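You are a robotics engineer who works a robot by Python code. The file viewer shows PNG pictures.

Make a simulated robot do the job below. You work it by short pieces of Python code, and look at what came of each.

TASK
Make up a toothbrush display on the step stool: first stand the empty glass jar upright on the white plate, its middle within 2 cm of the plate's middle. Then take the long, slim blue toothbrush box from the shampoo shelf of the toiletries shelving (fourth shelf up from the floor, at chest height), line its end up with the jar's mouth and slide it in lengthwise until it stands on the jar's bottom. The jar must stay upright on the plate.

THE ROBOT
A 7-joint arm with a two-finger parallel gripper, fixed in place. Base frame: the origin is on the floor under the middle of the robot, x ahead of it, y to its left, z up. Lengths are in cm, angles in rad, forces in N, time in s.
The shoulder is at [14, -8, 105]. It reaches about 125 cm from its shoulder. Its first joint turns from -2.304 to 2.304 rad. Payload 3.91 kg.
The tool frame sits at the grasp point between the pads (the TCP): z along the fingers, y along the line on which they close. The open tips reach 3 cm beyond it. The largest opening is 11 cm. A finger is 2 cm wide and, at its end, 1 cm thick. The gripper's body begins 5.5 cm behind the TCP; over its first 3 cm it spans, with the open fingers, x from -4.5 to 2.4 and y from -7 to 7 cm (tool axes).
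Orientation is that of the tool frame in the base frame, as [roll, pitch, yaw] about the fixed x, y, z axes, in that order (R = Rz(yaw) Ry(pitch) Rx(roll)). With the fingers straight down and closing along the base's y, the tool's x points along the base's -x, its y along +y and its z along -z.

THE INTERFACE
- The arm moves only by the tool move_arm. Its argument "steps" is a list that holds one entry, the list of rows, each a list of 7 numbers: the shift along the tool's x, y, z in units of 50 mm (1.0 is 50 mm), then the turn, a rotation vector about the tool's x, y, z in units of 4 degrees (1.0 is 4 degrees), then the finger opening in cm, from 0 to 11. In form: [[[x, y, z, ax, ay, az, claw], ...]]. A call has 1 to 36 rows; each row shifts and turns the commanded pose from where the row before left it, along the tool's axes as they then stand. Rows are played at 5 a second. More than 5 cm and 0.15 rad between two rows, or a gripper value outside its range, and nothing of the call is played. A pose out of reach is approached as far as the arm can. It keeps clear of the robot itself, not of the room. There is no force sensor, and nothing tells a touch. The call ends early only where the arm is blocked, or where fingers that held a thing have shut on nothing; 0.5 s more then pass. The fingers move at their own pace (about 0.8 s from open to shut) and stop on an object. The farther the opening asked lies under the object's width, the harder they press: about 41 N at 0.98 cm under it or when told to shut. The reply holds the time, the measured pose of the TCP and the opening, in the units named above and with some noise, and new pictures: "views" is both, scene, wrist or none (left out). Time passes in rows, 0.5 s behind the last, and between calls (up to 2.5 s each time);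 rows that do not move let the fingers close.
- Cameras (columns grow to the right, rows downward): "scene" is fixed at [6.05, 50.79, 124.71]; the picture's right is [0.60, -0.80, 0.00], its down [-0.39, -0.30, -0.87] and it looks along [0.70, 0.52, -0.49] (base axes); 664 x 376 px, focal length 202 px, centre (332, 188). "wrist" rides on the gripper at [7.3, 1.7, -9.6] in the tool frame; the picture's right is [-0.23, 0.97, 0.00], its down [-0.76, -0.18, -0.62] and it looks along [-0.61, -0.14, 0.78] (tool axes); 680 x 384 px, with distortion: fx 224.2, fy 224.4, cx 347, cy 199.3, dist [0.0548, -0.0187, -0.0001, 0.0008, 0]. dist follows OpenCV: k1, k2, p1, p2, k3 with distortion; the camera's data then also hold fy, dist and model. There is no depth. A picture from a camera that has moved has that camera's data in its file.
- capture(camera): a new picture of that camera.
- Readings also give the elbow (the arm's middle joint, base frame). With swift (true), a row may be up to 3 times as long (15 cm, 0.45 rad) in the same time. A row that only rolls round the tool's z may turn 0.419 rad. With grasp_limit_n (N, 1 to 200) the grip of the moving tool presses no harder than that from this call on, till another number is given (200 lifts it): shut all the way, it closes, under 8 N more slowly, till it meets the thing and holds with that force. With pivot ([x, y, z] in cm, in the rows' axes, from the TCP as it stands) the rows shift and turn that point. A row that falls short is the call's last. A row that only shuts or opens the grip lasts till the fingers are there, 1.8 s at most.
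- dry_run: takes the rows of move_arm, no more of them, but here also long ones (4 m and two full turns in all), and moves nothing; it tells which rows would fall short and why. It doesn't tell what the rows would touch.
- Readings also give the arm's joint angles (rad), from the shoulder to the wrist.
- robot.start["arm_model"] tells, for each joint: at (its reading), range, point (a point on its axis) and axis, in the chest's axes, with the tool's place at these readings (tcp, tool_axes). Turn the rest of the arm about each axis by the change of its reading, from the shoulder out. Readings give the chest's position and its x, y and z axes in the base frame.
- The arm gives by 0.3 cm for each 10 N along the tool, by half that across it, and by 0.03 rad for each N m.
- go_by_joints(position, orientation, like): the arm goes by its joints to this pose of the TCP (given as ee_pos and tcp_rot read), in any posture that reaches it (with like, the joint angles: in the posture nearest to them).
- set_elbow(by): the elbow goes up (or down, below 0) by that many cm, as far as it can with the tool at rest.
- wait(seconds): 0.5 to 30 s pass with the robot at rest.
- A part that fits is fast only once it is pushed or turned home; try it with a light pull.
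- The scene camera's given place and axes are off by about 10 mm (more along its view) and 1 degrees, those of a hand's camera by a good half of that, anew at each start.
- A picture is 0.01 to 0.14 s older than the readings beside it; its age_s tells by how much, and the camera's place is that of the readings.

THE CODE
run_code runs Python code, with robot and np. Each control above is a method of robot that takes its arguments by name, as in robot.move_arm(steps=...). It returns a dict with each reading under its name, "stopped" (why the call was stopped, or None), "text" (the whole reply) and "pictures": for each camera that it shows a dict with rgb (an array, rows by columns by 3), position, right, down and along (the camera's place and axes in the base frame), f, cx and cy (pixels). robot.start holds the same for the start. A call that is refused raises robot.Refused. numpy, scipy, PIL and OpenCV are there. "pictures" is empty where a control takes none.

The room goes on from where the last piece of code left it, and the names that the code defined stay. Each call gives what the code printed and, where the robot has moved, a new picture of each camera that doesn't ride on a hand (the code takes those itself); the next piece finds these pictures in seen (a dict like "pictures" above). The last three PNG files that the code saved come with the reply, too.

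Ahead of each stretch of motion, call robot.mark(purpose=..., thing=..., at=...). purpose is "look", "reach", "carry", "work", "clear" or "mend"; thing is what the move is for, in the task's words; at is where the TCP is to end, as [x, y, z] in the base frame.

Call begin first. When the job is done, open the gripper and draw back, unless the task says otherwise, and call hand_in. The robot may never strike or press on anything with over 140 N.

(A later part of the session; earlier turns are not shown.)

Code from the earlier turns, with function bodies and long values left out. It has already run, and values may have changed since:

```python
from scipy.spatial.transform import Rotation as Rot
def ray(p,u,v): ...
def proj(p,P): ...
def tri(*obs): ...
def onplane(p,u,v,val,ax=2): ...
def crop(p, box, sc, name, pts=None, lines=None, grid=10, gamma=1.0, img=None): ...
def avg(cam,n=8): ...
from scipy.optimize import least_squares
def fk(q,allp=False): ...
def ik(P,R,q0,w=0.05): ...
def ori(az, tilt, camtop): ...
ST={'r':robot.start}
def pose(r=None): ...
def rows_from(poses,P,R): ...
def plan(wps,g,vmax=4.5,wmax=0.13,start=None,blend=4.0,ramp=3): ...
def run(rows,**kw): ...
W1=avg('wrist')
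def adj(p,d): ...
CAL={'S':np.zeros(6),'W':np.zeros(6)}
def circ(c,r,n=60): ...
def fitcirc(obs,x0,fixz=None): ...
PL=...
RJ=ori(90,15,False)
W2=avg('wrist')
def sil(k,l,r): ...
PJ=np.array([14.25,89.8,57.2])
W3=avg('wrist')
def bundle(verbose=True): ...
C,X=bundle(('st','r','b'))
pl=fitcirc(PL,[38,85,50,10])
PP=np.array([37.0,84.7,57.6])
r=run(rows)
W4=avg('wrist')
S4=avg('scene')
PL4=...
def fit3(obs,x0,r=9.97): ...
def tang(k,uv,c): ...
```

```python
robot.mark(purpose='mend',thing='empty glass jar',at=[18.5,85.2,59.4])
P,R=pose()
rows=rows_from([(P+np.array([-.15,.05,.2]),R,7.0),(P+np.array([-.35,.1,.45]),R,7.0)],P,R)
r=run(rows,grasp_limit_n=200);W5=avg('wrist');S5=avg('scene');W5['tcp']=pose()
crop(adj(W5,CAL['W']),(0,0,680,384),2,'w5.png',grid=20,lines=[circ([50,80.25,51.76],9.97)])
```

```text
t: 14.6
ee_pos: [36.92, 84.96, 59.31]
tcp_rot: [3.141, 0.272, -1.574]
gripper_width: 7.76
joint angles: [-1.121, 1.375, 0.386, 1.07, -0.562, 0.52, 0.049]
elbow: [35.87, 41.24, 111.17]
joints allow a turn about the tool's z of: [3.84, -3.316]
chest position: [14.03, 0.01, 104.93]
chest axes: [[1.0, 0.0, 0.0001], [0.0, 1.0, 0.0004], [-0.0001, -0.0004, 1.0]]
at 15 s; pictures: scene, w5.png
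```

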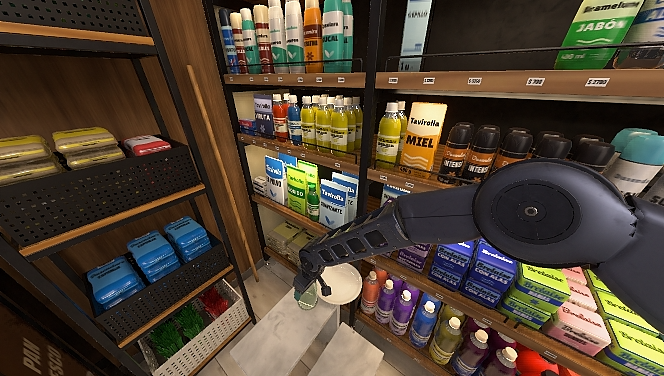

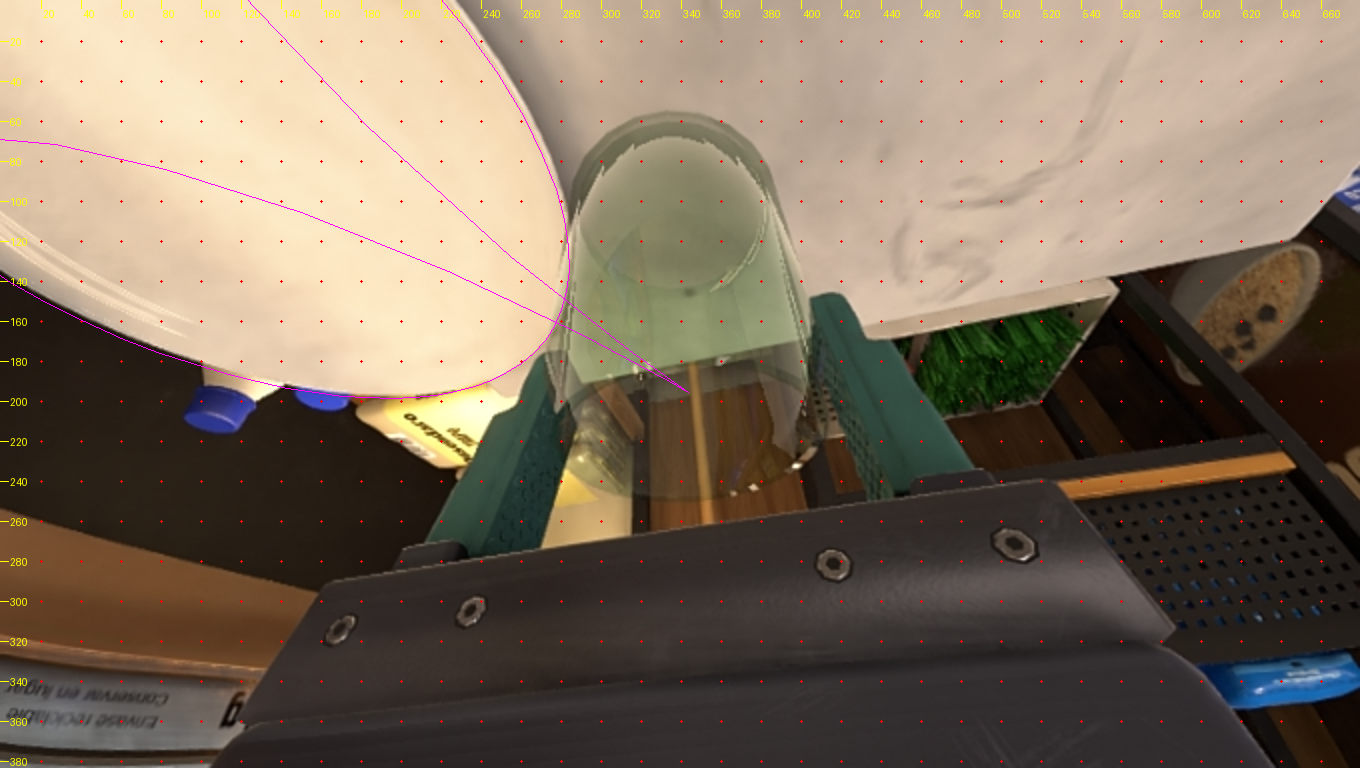

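```python
def H(P,R):
    T=np.eye(4);T[:3,:3]=R;T[:3,3]=P;return T
T=H(*pose(robot.start))
for m,t in [(pose(robot.start),([8,76,100],RJ)),(W1['tcp'],([14.5,87.13535,68.557],RJ)),(W2['tcp'],(PJ,RJ)),(W3['tcp'],(PP,RJ)),(W4['tcp'],(W4['tcp'][0]+[-.35,.1,.45],W4['tcp'][1]))]:
    T=T@np.linalg.inv(H(*m))@H(*t);print(T[:3,3].round(2),Rot.from_matrix(T[:3,:3]).as_euler('xyz').round(3))
ST['cmd']=(T[:3,3].copy(),T[:3,:3].copy())
def run(rows,**kw):
    r=robot.move_arm(steps=[rows],**kw);ST['r']=r;P,R=ST['cmd']
    for w in rows:
        P=P+R@np.array(w[:3])*5;R=R@Rot.from_rotvec(np.radians(np.array(w[3:6])*4)).as_matrix()
    ST['cmd']=(P,R);print(r['text']);print('stopped',r['stopped'],'cmd',P.round(2),Rot.from_matrix(R).as_euler('xyz').round(3));return r
def snap(k):
    w=avg('wrist');w['tcp']=pose();RAW[k]=w;C[k]=adj(w,CAL['W']);s=avg('scene');RAW['S'+k[1:]]=s;C['S'+k[1:]]=adj(s,CAL['S']);return C[k]
RAW={'W4':W4,'W5':W5}
P,R=ST['cmd']
way=[P+[-.1,.1,.6],P+[-.35,.2,1.15],P+[-.8,.4,1.3],P+[-1.6,.6,1.6]]
rows=rows_from([(p,R,7.0) for p in way],P,R)
rows2,out=plan([([33,85.2,60.2],R),([19.5,85.2,60.2],R),([18.5,85.2,59.25],R)],7.0,vmax=2.0,blend=1,ramp=3,start=(way[-1],R))
r=run(rows+rows2);w=snap('W6')
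crop(w,(0,0,680,384),2,'w6.png',grid=20)
crop(C['S6'],(230,235,390,376),7,'s6.png',lines=[circ([50,80.25,51.76],9.97)])
```

```text
[  8.  76. 100.] [-3.142  0.262 -1.571]
[14.61 87.38 68.57] [-3.141  0.266 -1.571]
[14.47 89.94 57.23] [-3.14   0.261 -1.57 ]
[37.14 84.62 57.77] [-3.14   0.261 -1.568]
[36.79 84.72 58.22] [-3.14   0.261 -1.568]
t: 18.0
ee_pos: [18.1, 85.08, 59.3]
tcp_rot: [-3.141, 0.261, -1.565]
gripper_width: 7.76
joint angles: [-1.37, 1.318, 0.279, 1.171, -0.539, 0.454, 0.293]
elbow: [23.43, 44.71, 114.51]
joints allow a turn about the tool's z of: [3.665, -3.665]
chest position: [14.09, 0.04, 104.94]
chest axes: [[1.0, 0.0, 0.0], [0.0, 1.0, -0.0001], [0.0, 0.0001, 1.0]]
stopped None cmd [18.5  85.2  59.25] [-3.14   0.261 -1.568]
at 18 s; pictures: scene, w6.png, s6.png
```

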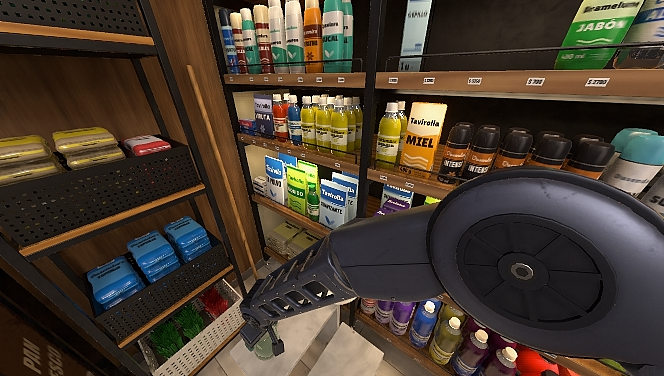

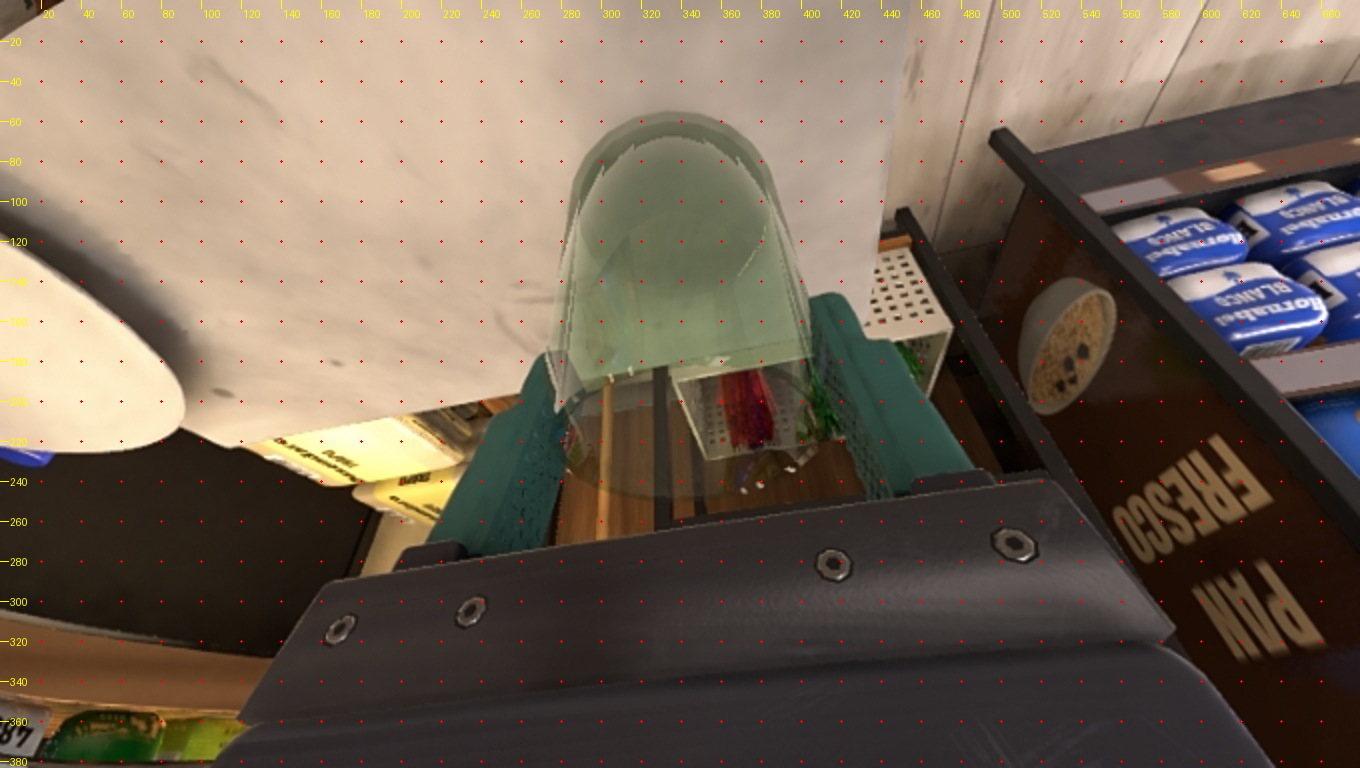

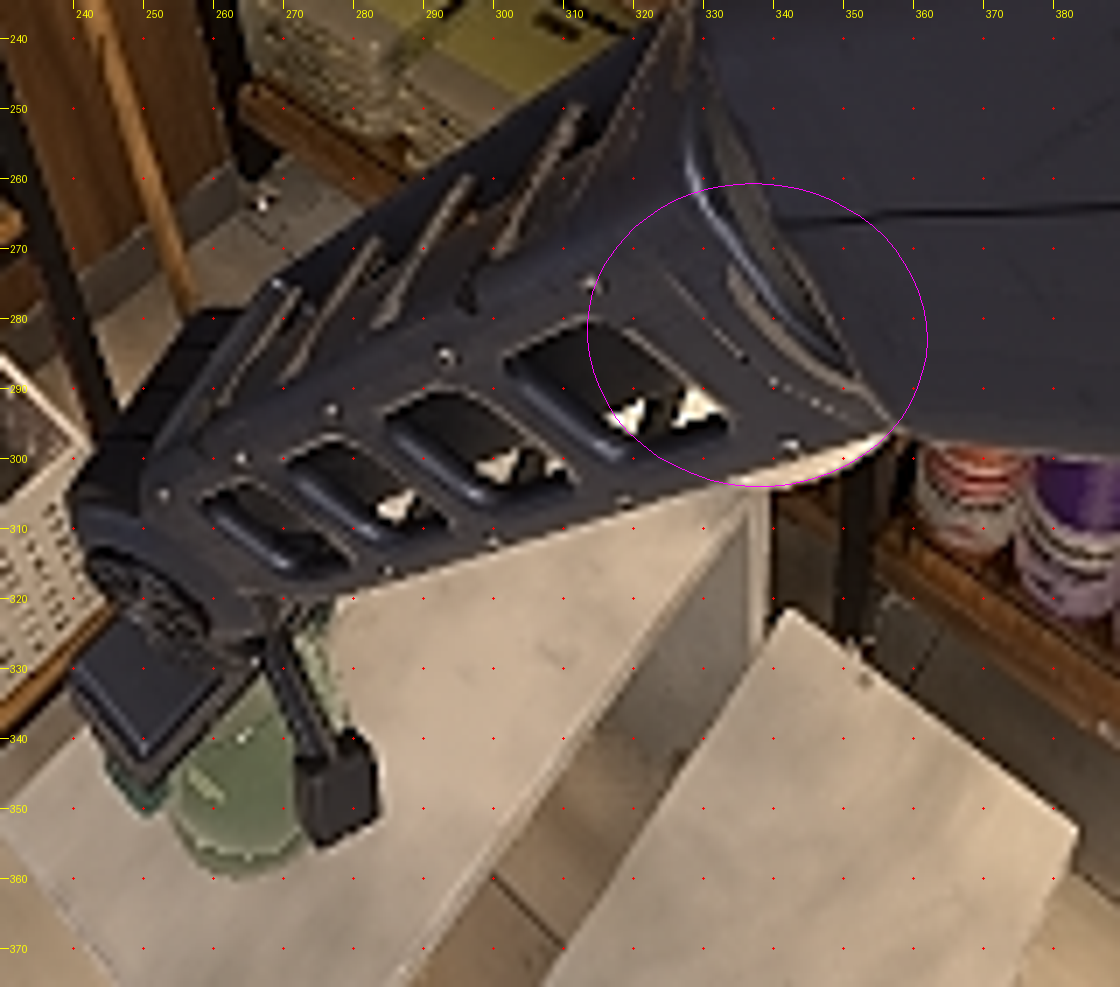

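```python
U=np.array([37.05-50,84.8-80.25,0]);DIST=np.linalg.norm(U);U/=DIST
PD=np.array([50,80.25+.19,0])+4.0*U
robot.mark(purpose='mend',thing='white plate',at=[PD[0],PD[1],53.3])
P,R=ST['cmd'];Pm=pose()[0]
rows,out=plan([([P[0],P[1],67],RJ),([PD[0]-6,PD[1]+1,65.5],RJ),([PD[0],PD[1],57.5],RJ)],10,vmax=3.0,blend=1.5,ramp=2,start=ST['cmd'])
for w_,o in zip(rows,out):
    if o[0][0]>21:w_[6]=1.3
print(np.c_[np.array([o[0] for o in out]),[w_[6] for w_ in rows]].round(1))
r=run([[0,0,0,0,0,0,10]]+rows);w=snap('W7')
P,R=pose();g=r['gripper_width']/2
L=[P+np.array([[1,s*g,-5],[1,s*g,3],[-1,s*g,3],[-1,s*g,-5]])@R.T for s in (-1,1)]
crop(w,(0,0,680,384),2,'w7.png',grid=20,lines=L+[circ([50,80.25,51.76],9.97)[:40]])
crop(C['S7'],(230,235,390,376),7,'s7.png',lines=[circ([50,80.25,51.76],9.97)])
```

```text
[[18.5 85.2 60.7 10. ]
 [18.5 85.2 63.5 10. ]
 [18.7 85.2 66.2 10. ]
 [20.7 85.  66.9 10. ]
 [23.5 84.6 66.7  1.3]
 [26.3 84.3 66.5  1.3]
 [29.1 84.  66.3  1.3]
 [31.9 83.7 66.1  1.3]
 [34.7 83.4 65.9  1.3]
 [37.5 83.1 65.7  1.3]
 [40.2 82.8 65.1  1.3]
 [42.  82.5 63.1  1.3]
 [43.7 82.2 60.9  1.3]
 [45.4 81.9 58.6  1.3]
 [46.2 81.8 57.5  1.3]]
t: 22.1
ee_pos: [46.16, 81.68, 57.5]
tcp_rot: [3.138, 0.263, -1.575]
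gripper_width: 1.35
joint angles: [-1.005, 1.408, 0.41, 1.045, -0.548, 0.532, -0.086]
elbow: [41.49, 38.8, 109.64]
joints allow a turn about the tool's z of: [3.84, -3.142]
chest position: [14.1, 0.04, 104.94]
chest axes: [[1.0, 0.0, -0.0001], [0.0, 1.0, -0.0001], [0.0001, 0.0001, 1.0]]
stopped None cmd [46.23 81.77 57.5 ] [ 3.142  0.262 -1.571]
at 22 s; pictures: scene, w7.png, s7.png
```

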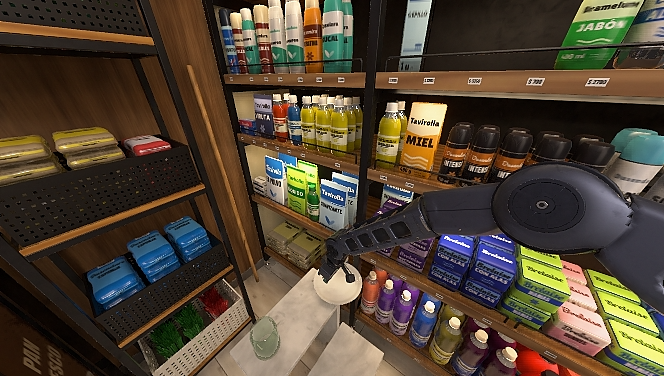

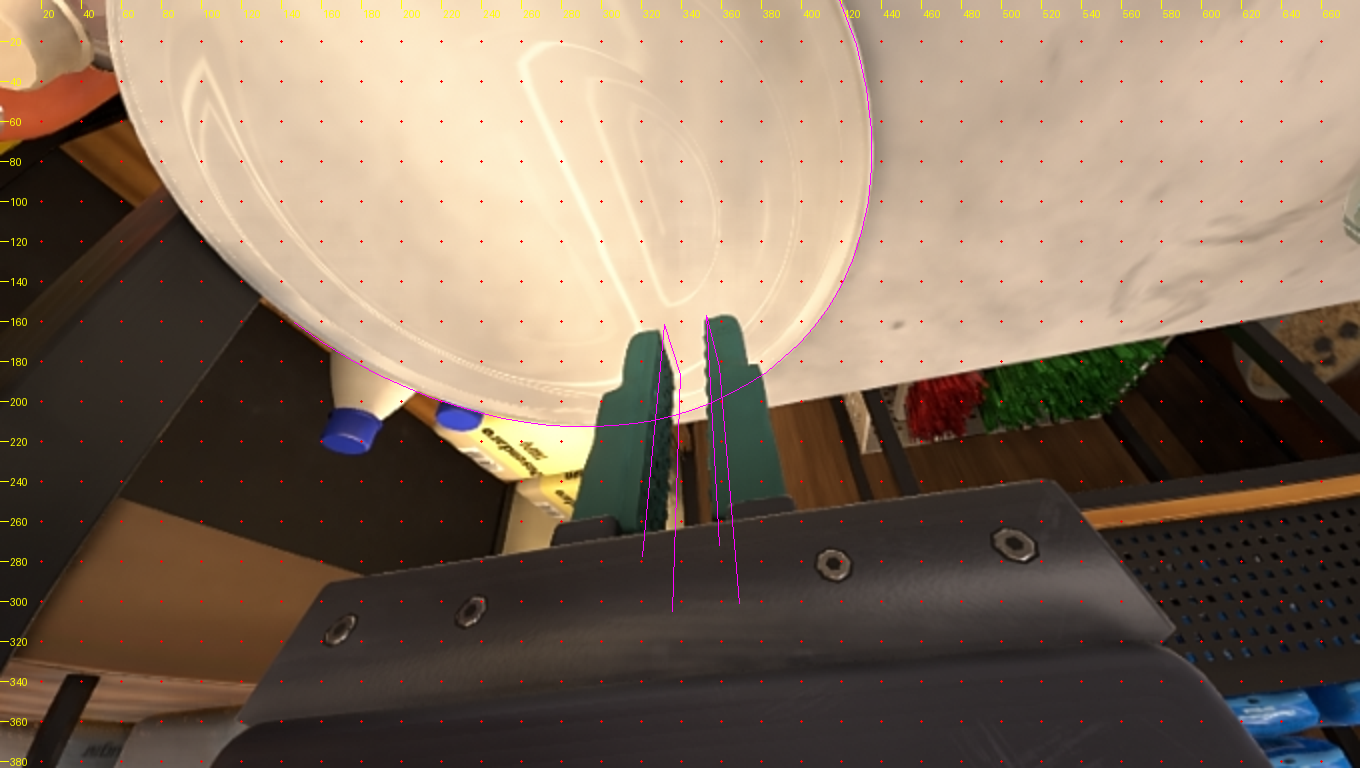

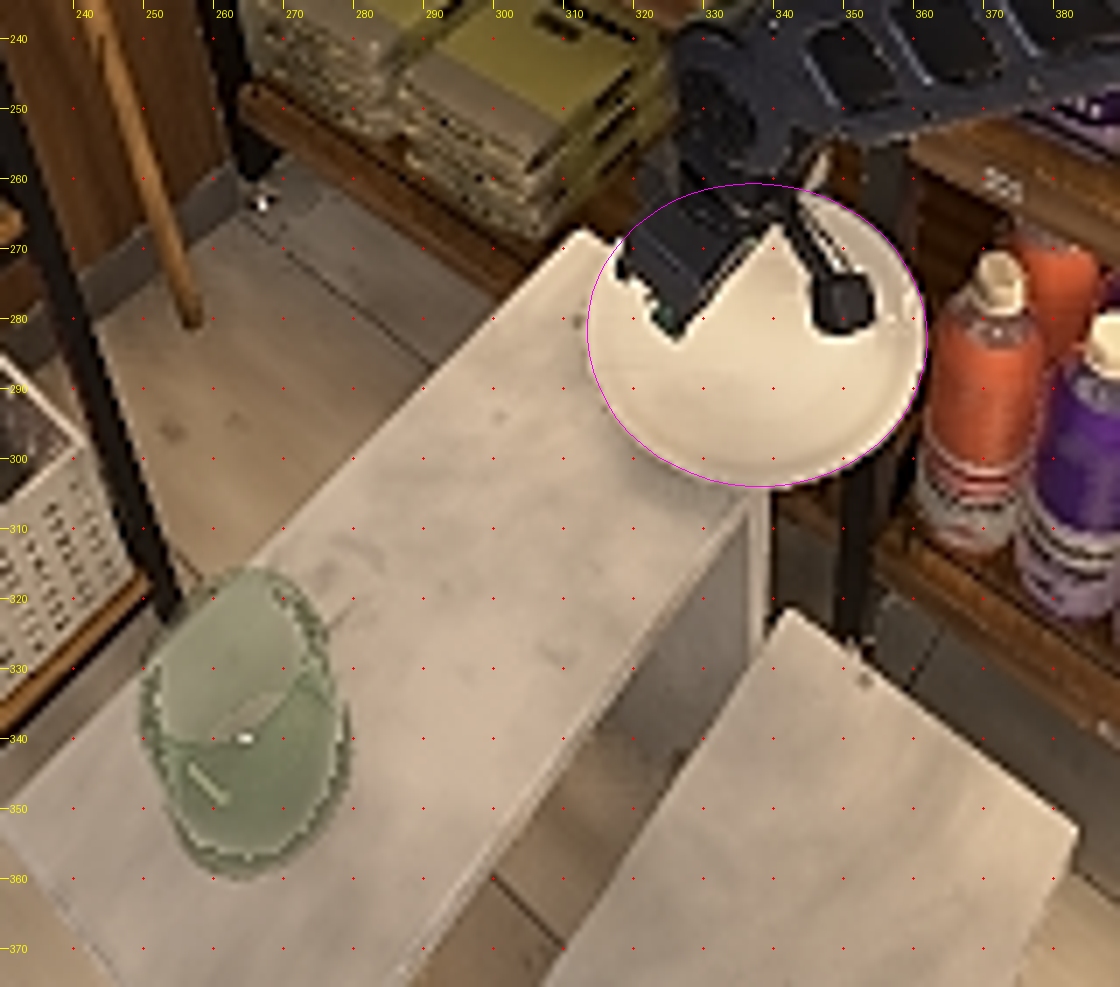

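```python
P,R=ST['cmd']
rows=rows_from([(np.array([P[0],P[1],z]),R,1.3) for z in (56.6,55.2,54.2,53.7,53.4)],P,R)
r=run(rows);w=snap('W8')
crop(w,(0,0,680,384),2,'w8.png',grid=20,lines=[circ([50,80.25,51.76],9.97)[:40]])
```

```text
t: 23.4
ee_pos: [45.98, 81.74, 53.76]
tcp_rot: [3.138, 0.263, -1.575]
gripper_width: 1.34
joint angles: [-1.016, 1.468, 0.403, 0.995, -0.55, 0.518, -0.096]
elbow: [41.11, 38.91, 106.55]
joints allow a turn about the tool's z of: [3.84, -3.142]
chest position: [14.08, 0.02, 104.94]
chest axes: [[1.0, 0.0, 0.0001], [0.0, 1.0, 0.0002], [-0.0001, -0.0002, 1.0]]
stopped None cmd [46.23 81.77 53.4 ] [ 3.142  0.262 -1.571]
at 23 s; pictures: scene, w8.png
```

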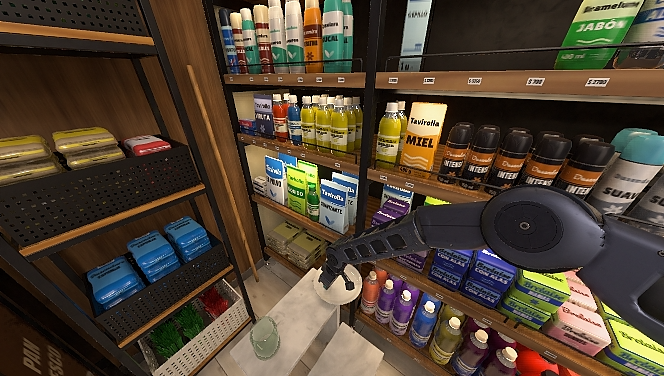

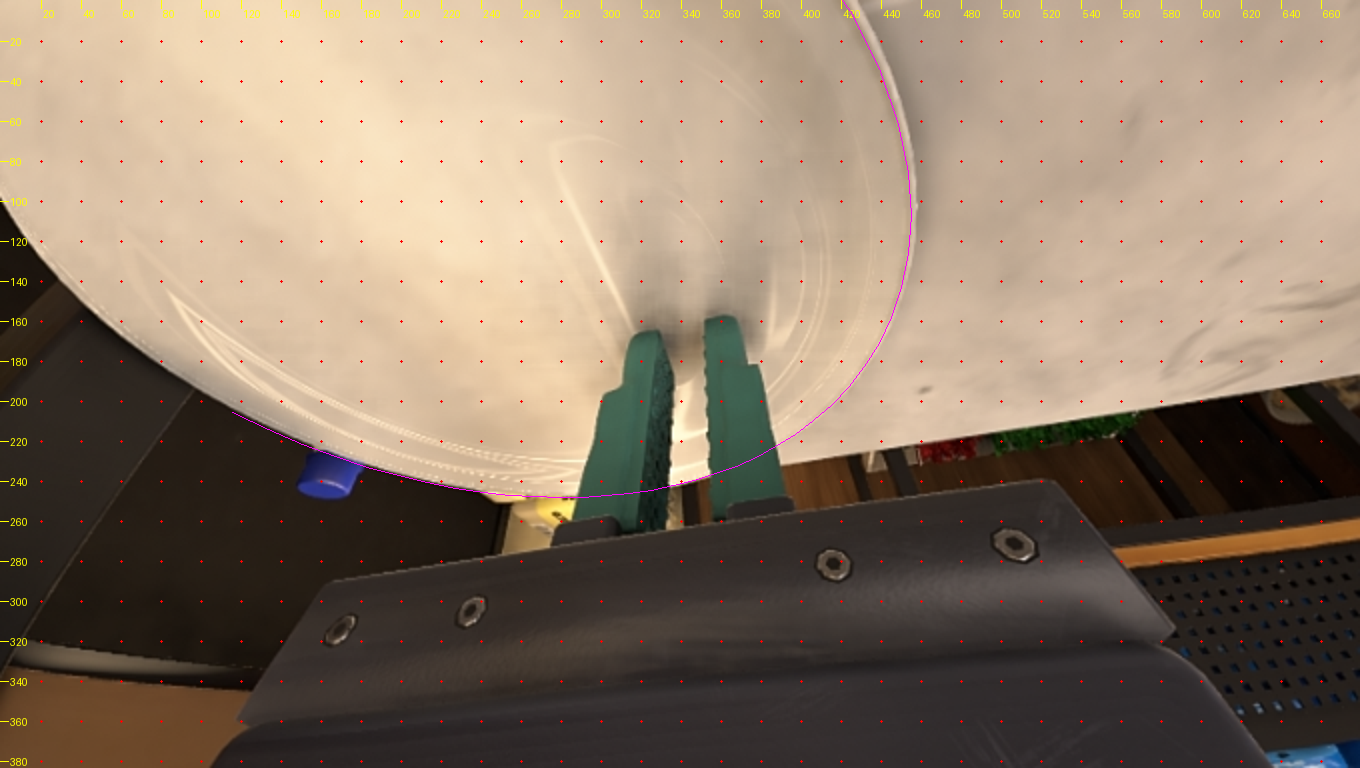

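```python
P,R=ST['cmd'];PD0=np.array([P[0],P[1],53.53])
robot.mark(purpose='mend',thing='white plate',at=(PD0+DIST*U).round(1).tolist())
rows=rows_from([(PD0+s*U,R,1.3) for s in (.15,.5,1.1,1.9,2.8,3.7,4.5,5.1,5.5)],P,R)
r=run(rows);w=snap('W9')
c=np.array([50,80.25,51.76])+5.5*U
crop(w,(0,0,680,384),2,'w9.png',grid=20,lines=[circ(c,9.97)[8:40]],pts=[X['st5'],X['st4']])
crop(C['S9'],(220,235,390,376),7,'s9.png',lines=[circ(c,9.97)],pts=[X['st1'],X['st2'],X['st3'],X['lo1'],X['lo2']])
```

```text
t: 25.5
ee_pos: [40.95, 83.56, 53.73]
tcp_rot: [3.14, 0.259, -1.572]
gripper_width: 1.3
joint angles: [-1.08, 1.468, 0.396, 0.991, -0.576, 0.518, -0.012]
elbow: [38.06, 40.41, 106.52]
joints allow a turn about the tool's z of: [3.84, -3.142]
chest position: [14.09, 0.02, 104.94]
chest axes: [[1.0, 0.0, 0.0], [0.0, 1.0, 0.0001], [0.0, -0.0001, 1.0]]
stopped None cmd [41.04 83.59 53.53] [ 3.142  0.262 -1.571]
at 25 s; pictures: scene, w9.png, s9.png
```

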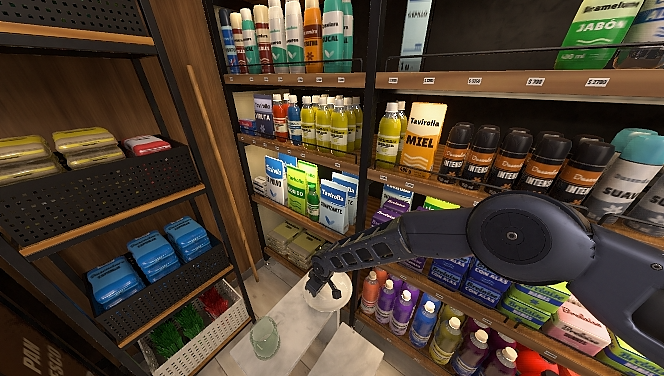

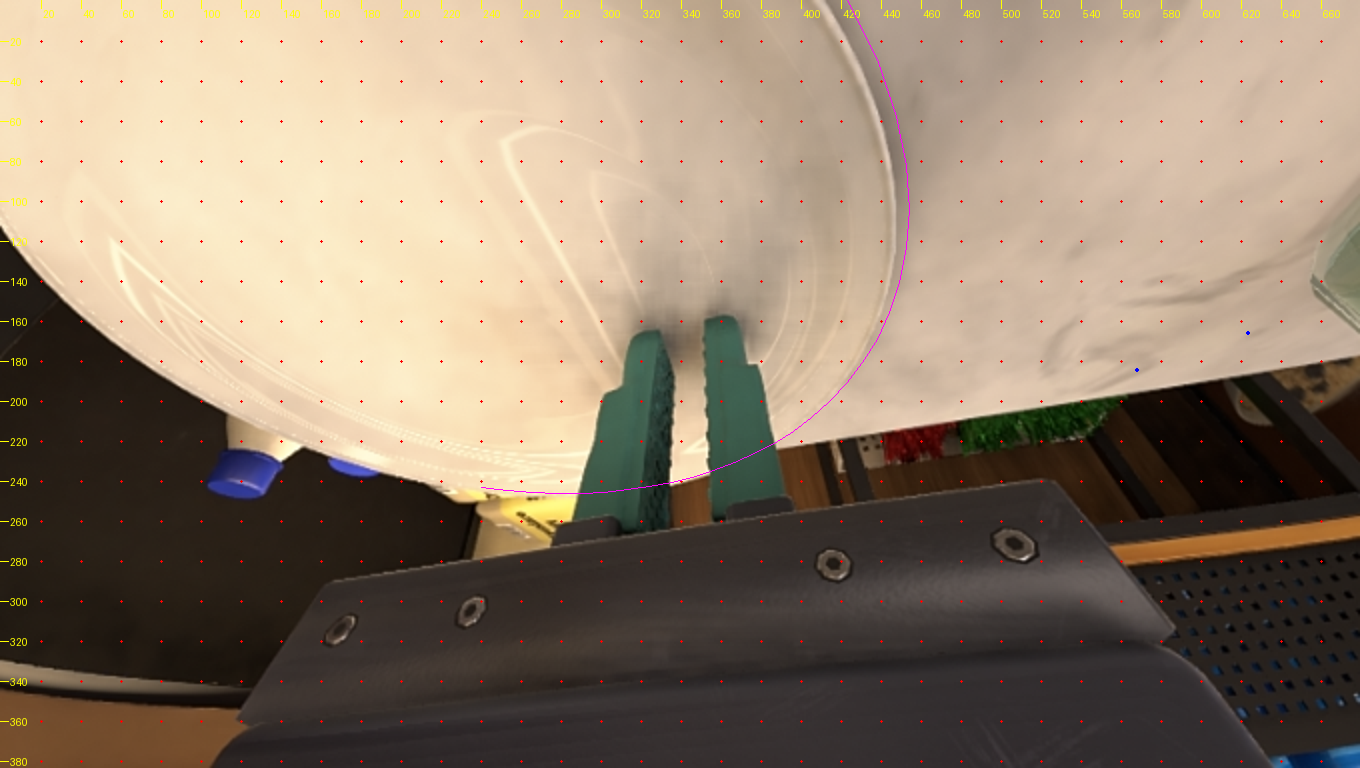

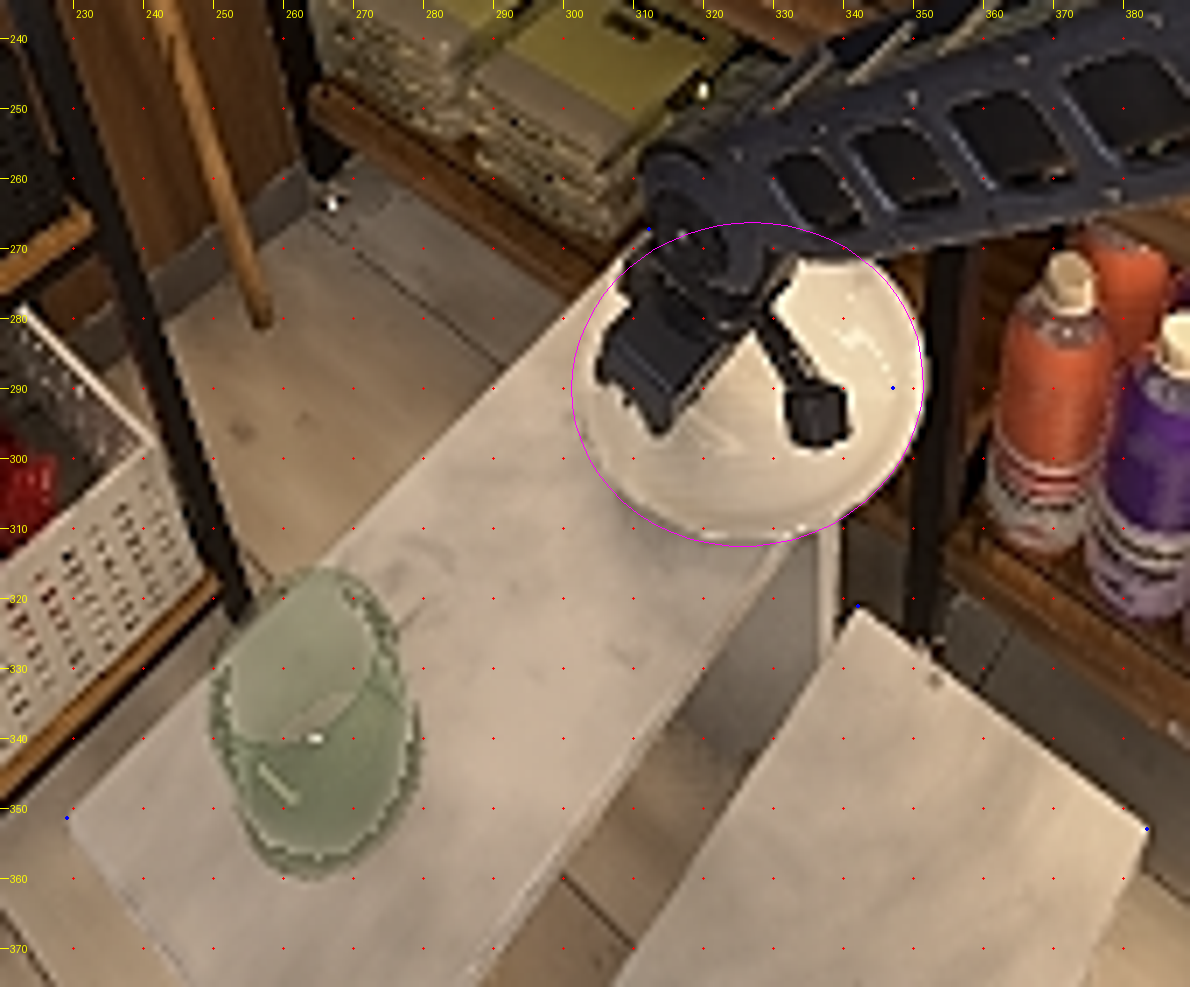

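```python
P,R=ST['cmd']
rows,out=plan([(PD0+(DIST+.5)*U,R)],1.3,vmax=1.1,ramp=3,start=ST['cmd'])
r=run(rows);w=snap('W10')
c=np.array([37.05,84.8,51.76])
crop(w,(0,0,680,384),2,'w10.png',grid=20,lines=[circ(c,9.97)[4:40]],pts=[X['st5'],X['st4']])
crop(C['S10'],(220,235,390,376),7,'s10.png',lines=[circ(c,9.97),circ([18.2,85.35,50.3],4),circ([18.2,85.35,60.3],3.5)],pts=[X['st1'],X['st2'],X['st3'],X['lo1'],X['lo2']])
```

```text
t: 28.0
ee_pos: [32.61, 86.49, 53.76]
tcp_rot: [-3.141, 0.262, -1.574]
gripper_width: 1.38
joint angles: [-1.196, 1.475, 0.368, 0.958, -0.559, 0.529, 0.079]
elbow: [32.47, 42.73, 106.14]
joints allow a turn about the tool's z of: [3.665, -3.316]
chest position: [14.09, 0.03, 104.94]
chest axes: [[1.0, 0.0, 0.0], [0.0, 1.0, 0.0001], [0.0, -0.0001, 1.0]]
stopped None cmd [32.8  86.48 53.53] [ 3.142  0.262 -1.571]
at 28 s; pictures: scene, w10.png, s10.png
```

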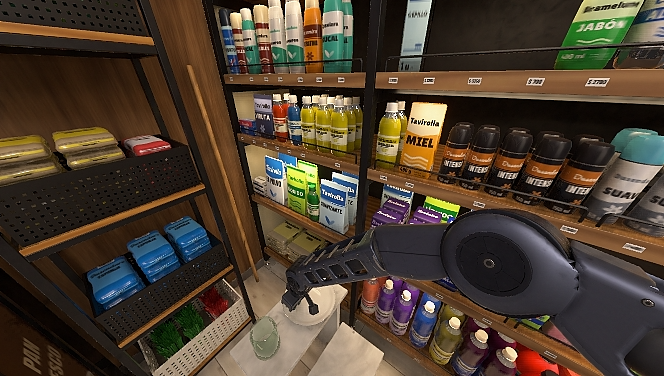

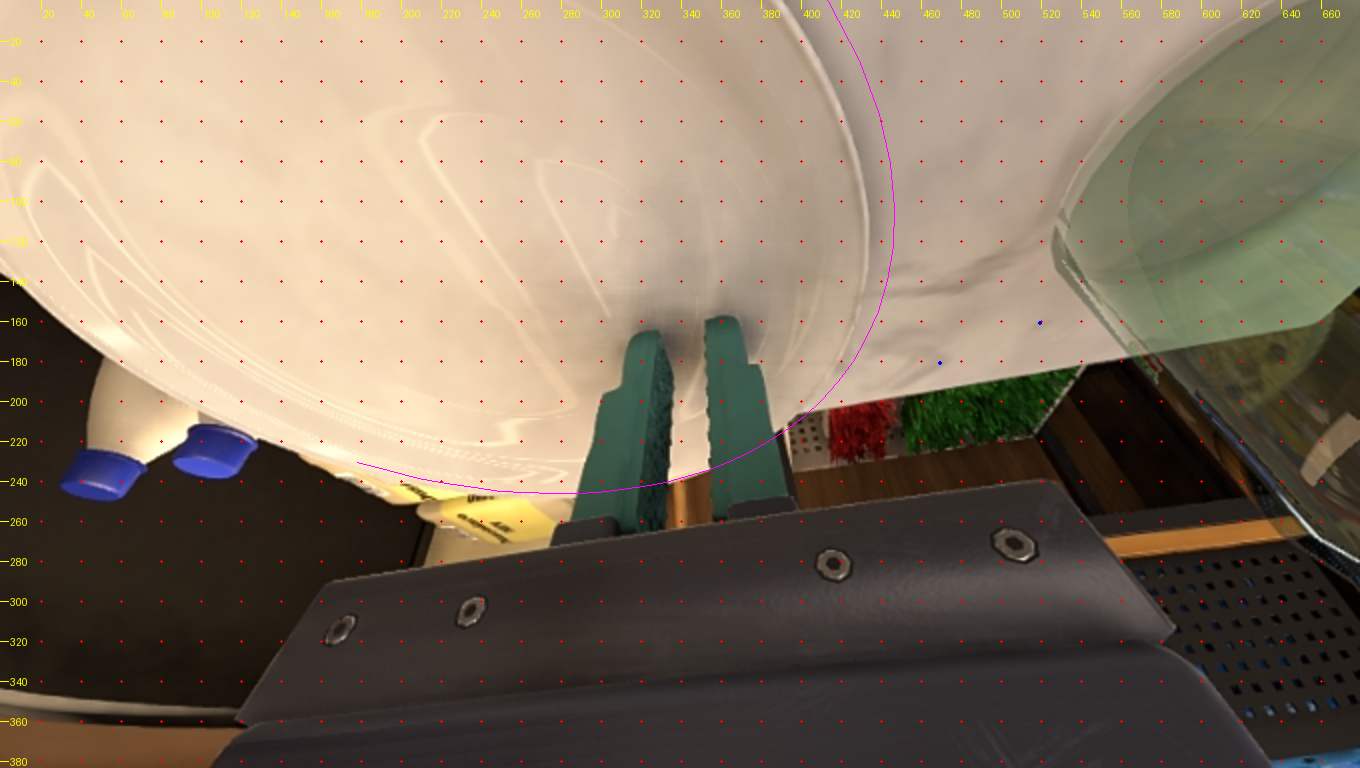

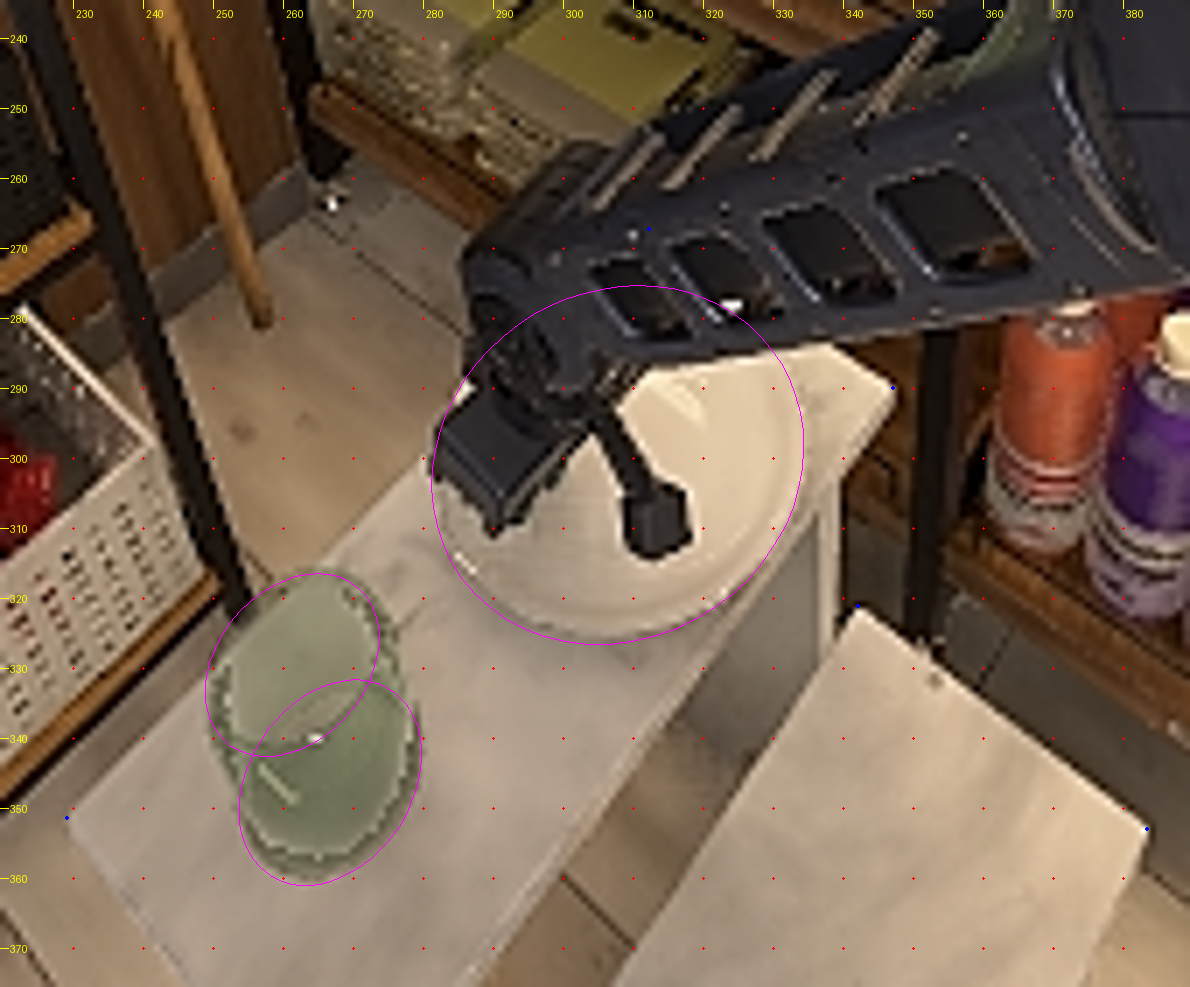

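```python
print(fitcirc({'W10':[(526,120),(534,95),(556,60),(590,28),(630,2)]},[18,85,50,4],50.3))
PJ=np.array([18.45,85.1,57.1])
robot.mark(purpose='reach',thing='empty glass jar',at=PJ.tolist())
P,R=ST['cmd']
rows,out=plan([([P[0],P[1],60],R),([P[0]-2,P[1],67.5],R),([PJ[0],PJ[1]-.5,67.5],R),([PJ[0],PJ[1],64.8],R)],11,vmax=2.6,blend=1.5,ramp=2,start=ST['cmd'])
for w_,o in zip(rows,out):
    if o[0][2]<60:w_[6]=1.3
print(np.c_[np.array([o[0] for o in out]),[w_[6] for w_ in rows]].round(1))
r=run(rows);w=snap('W11')
crop(w,(0,0,680,384),2,'w11.png',grid=20,lines=[circ([18.4,85.4,50.3],4),circ([18.4,85.4,60.3],3.5)])
```

```text
(array([18.79, 85.03, 50.3 ,  3.64]), np.float64(0.08))
[[32.8 86.5 54.8  1.3]
 [32.8 86.5 57.2  1.3]
 [32.7 86.5 59.7  1.3]
 [32.3 86.5 62.1 11. ]
 [31.6 86.5 64.4 11. ]
 [30.9 86.5 66.7 11. ]
 [29.1 86.2 67.5 11. ]
 [26.7 85.9 67.5 11. ]
 [24.2 85.5 67.5 11. ]
 [21.8 85.1 67.5 11. ]
 [19.5 84.8 67.4 11. ]
 [18.4 84.9 66.  11. ]
 [18.4 85.1 64.8 11. ]]
t: 31.4
ee_pos: [18.19, 85.22, 64.85]
tcp_rot: [3.133, 0.264, -1.579]
gripper_width: 10.98
joint angles: [-1.346, 1.237, 0.311, 1.225, -0.546, 0.487, 0.305]
elbow: [24.26, 43.72, 118.54]
joints allow a turn about the tool's z of: [3.665, -3.665]
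chest position: [14.09, 0.04, 104.94]
chest axes: [[1.0, 0.0, 0.0], [0.0, 1.0, -0.0001], [0.0, 0.0001, 1.0]]
stopped None cmd [18.45 85.1  64.8 ] [ 3.142  0.262 -1.571]
at 31 s; pictures: scene, w11.png
```

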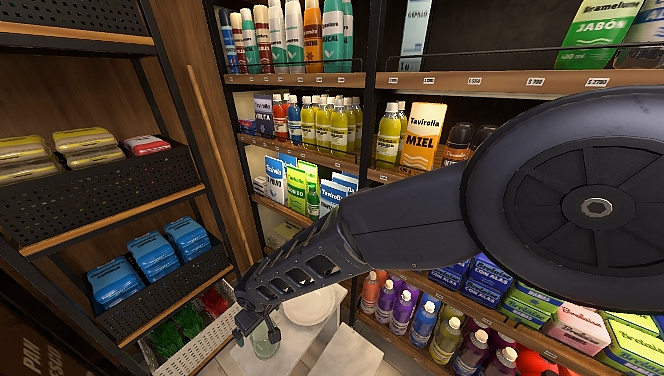

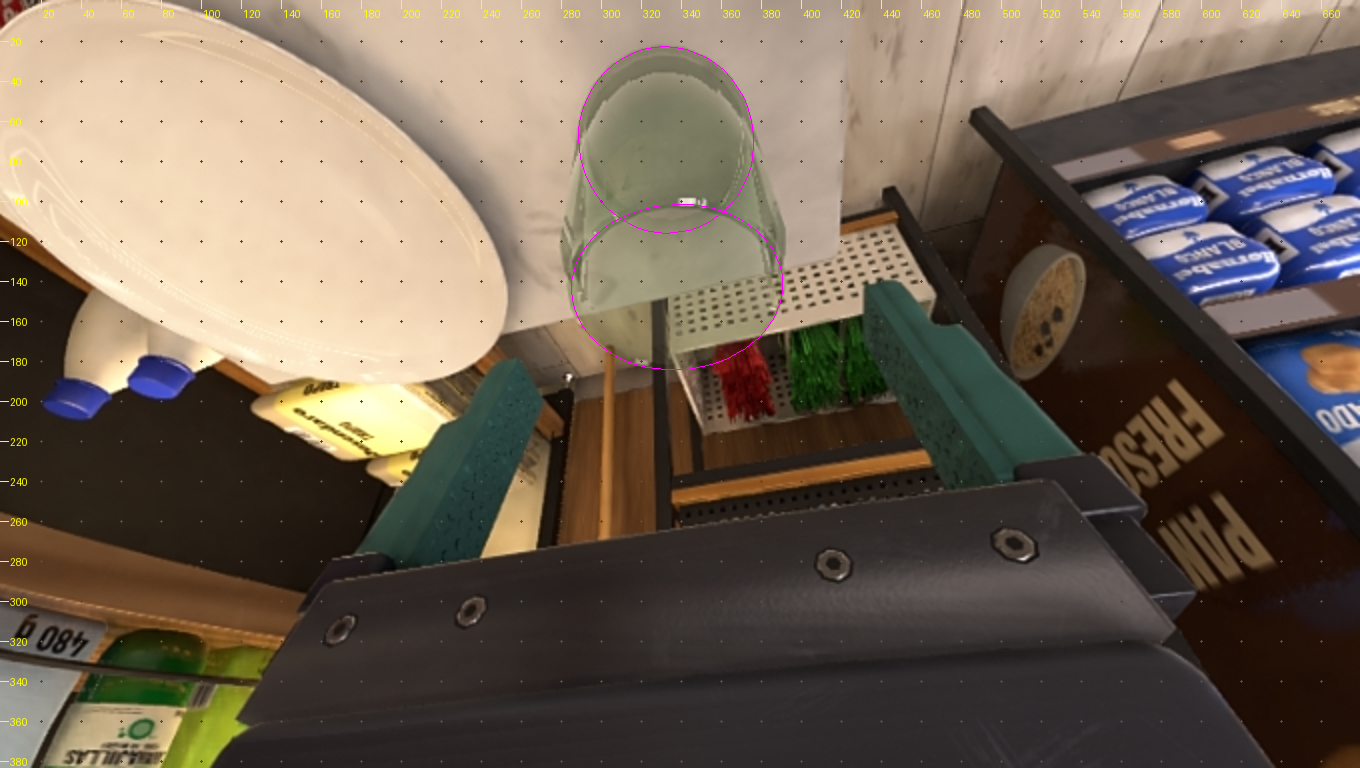

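```python
PJ=np.array([18.55,85.05,57.1])
rows,out=plan([(PJ,RJ)],11,vmax=2.6,ramp=2,start=ST['cmd'])
r=run(rows+[[0,0,0,0,0,0,6.8],[0,0,0,0,0,0,6.8]]);w=snap('W12')
robot.mark(purpose='carry',thing='empty glass jar',at=[37.6,84.7,58.0])
rows,out=plan([(PJ+[0,0,6],RJ)],6.8,vmax=2.0,ramp=3,start=ST['cmd'])
if 7.5<r['gripper_width']<8.1:
    r=run(rows);w=snap('W13')
    crop(C['W12'],(200,20,500,300),3,'a.png',grid=20);crop(w,(200,20,500,300),3,'b.png',grid=20)
    crop(C['W11'],(0,0,280,210),6,'c.png')
```

```text
t: 34.1
ee_pos: [18.1, 85.22, 57.15]
tcp_rot: [3.141, 0.264, -1.574]
gripper_width: 7.76
joint angles: [-1.37, 1.353, 0.281, 1.143, -0.553, 0.443, 0.307]
elbow: [23.31, 44.72, 112.46]
joints allow a turn about the tool's z of: [3.665, -3.665]
chest position: [14.09, 0.04, 104.94]
chest axes: [[1.0, 0.0, 0.0], [0.0, 1.0, -0.0001], [0.0, 0.0001, 1.0]]
stopped None cmd [18.55 85.05 57.1 ] [-3.142  0.262 -1.571]
t: 36.1
ee_pos: [18.58, 85.0, 63.27]
tcp_rot: [3.141, 0.264, -1.574]
gripper_width: 7.76
joint angles: [-1.356, 1.257, 0.293, 1.215, -0.539, 0.469, 0.302]
elbow: [23.76, 43.85, 117.52]
joints allow a turn about the tool's z of: [3.665, -3.665]
chest position: [14.09, 0.04, 104.94]
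chest axes: [[1.0, 0.0, 0.0], [0.0, 1.0, -0.0001], [0.0, 0.0001, 1.0]]
stopped None cmd [18.55 85.05 63.1 ] [-3.142  0.262 -1.571]
at 36 s; pictures: scene, a.png, b.png, c.png
```

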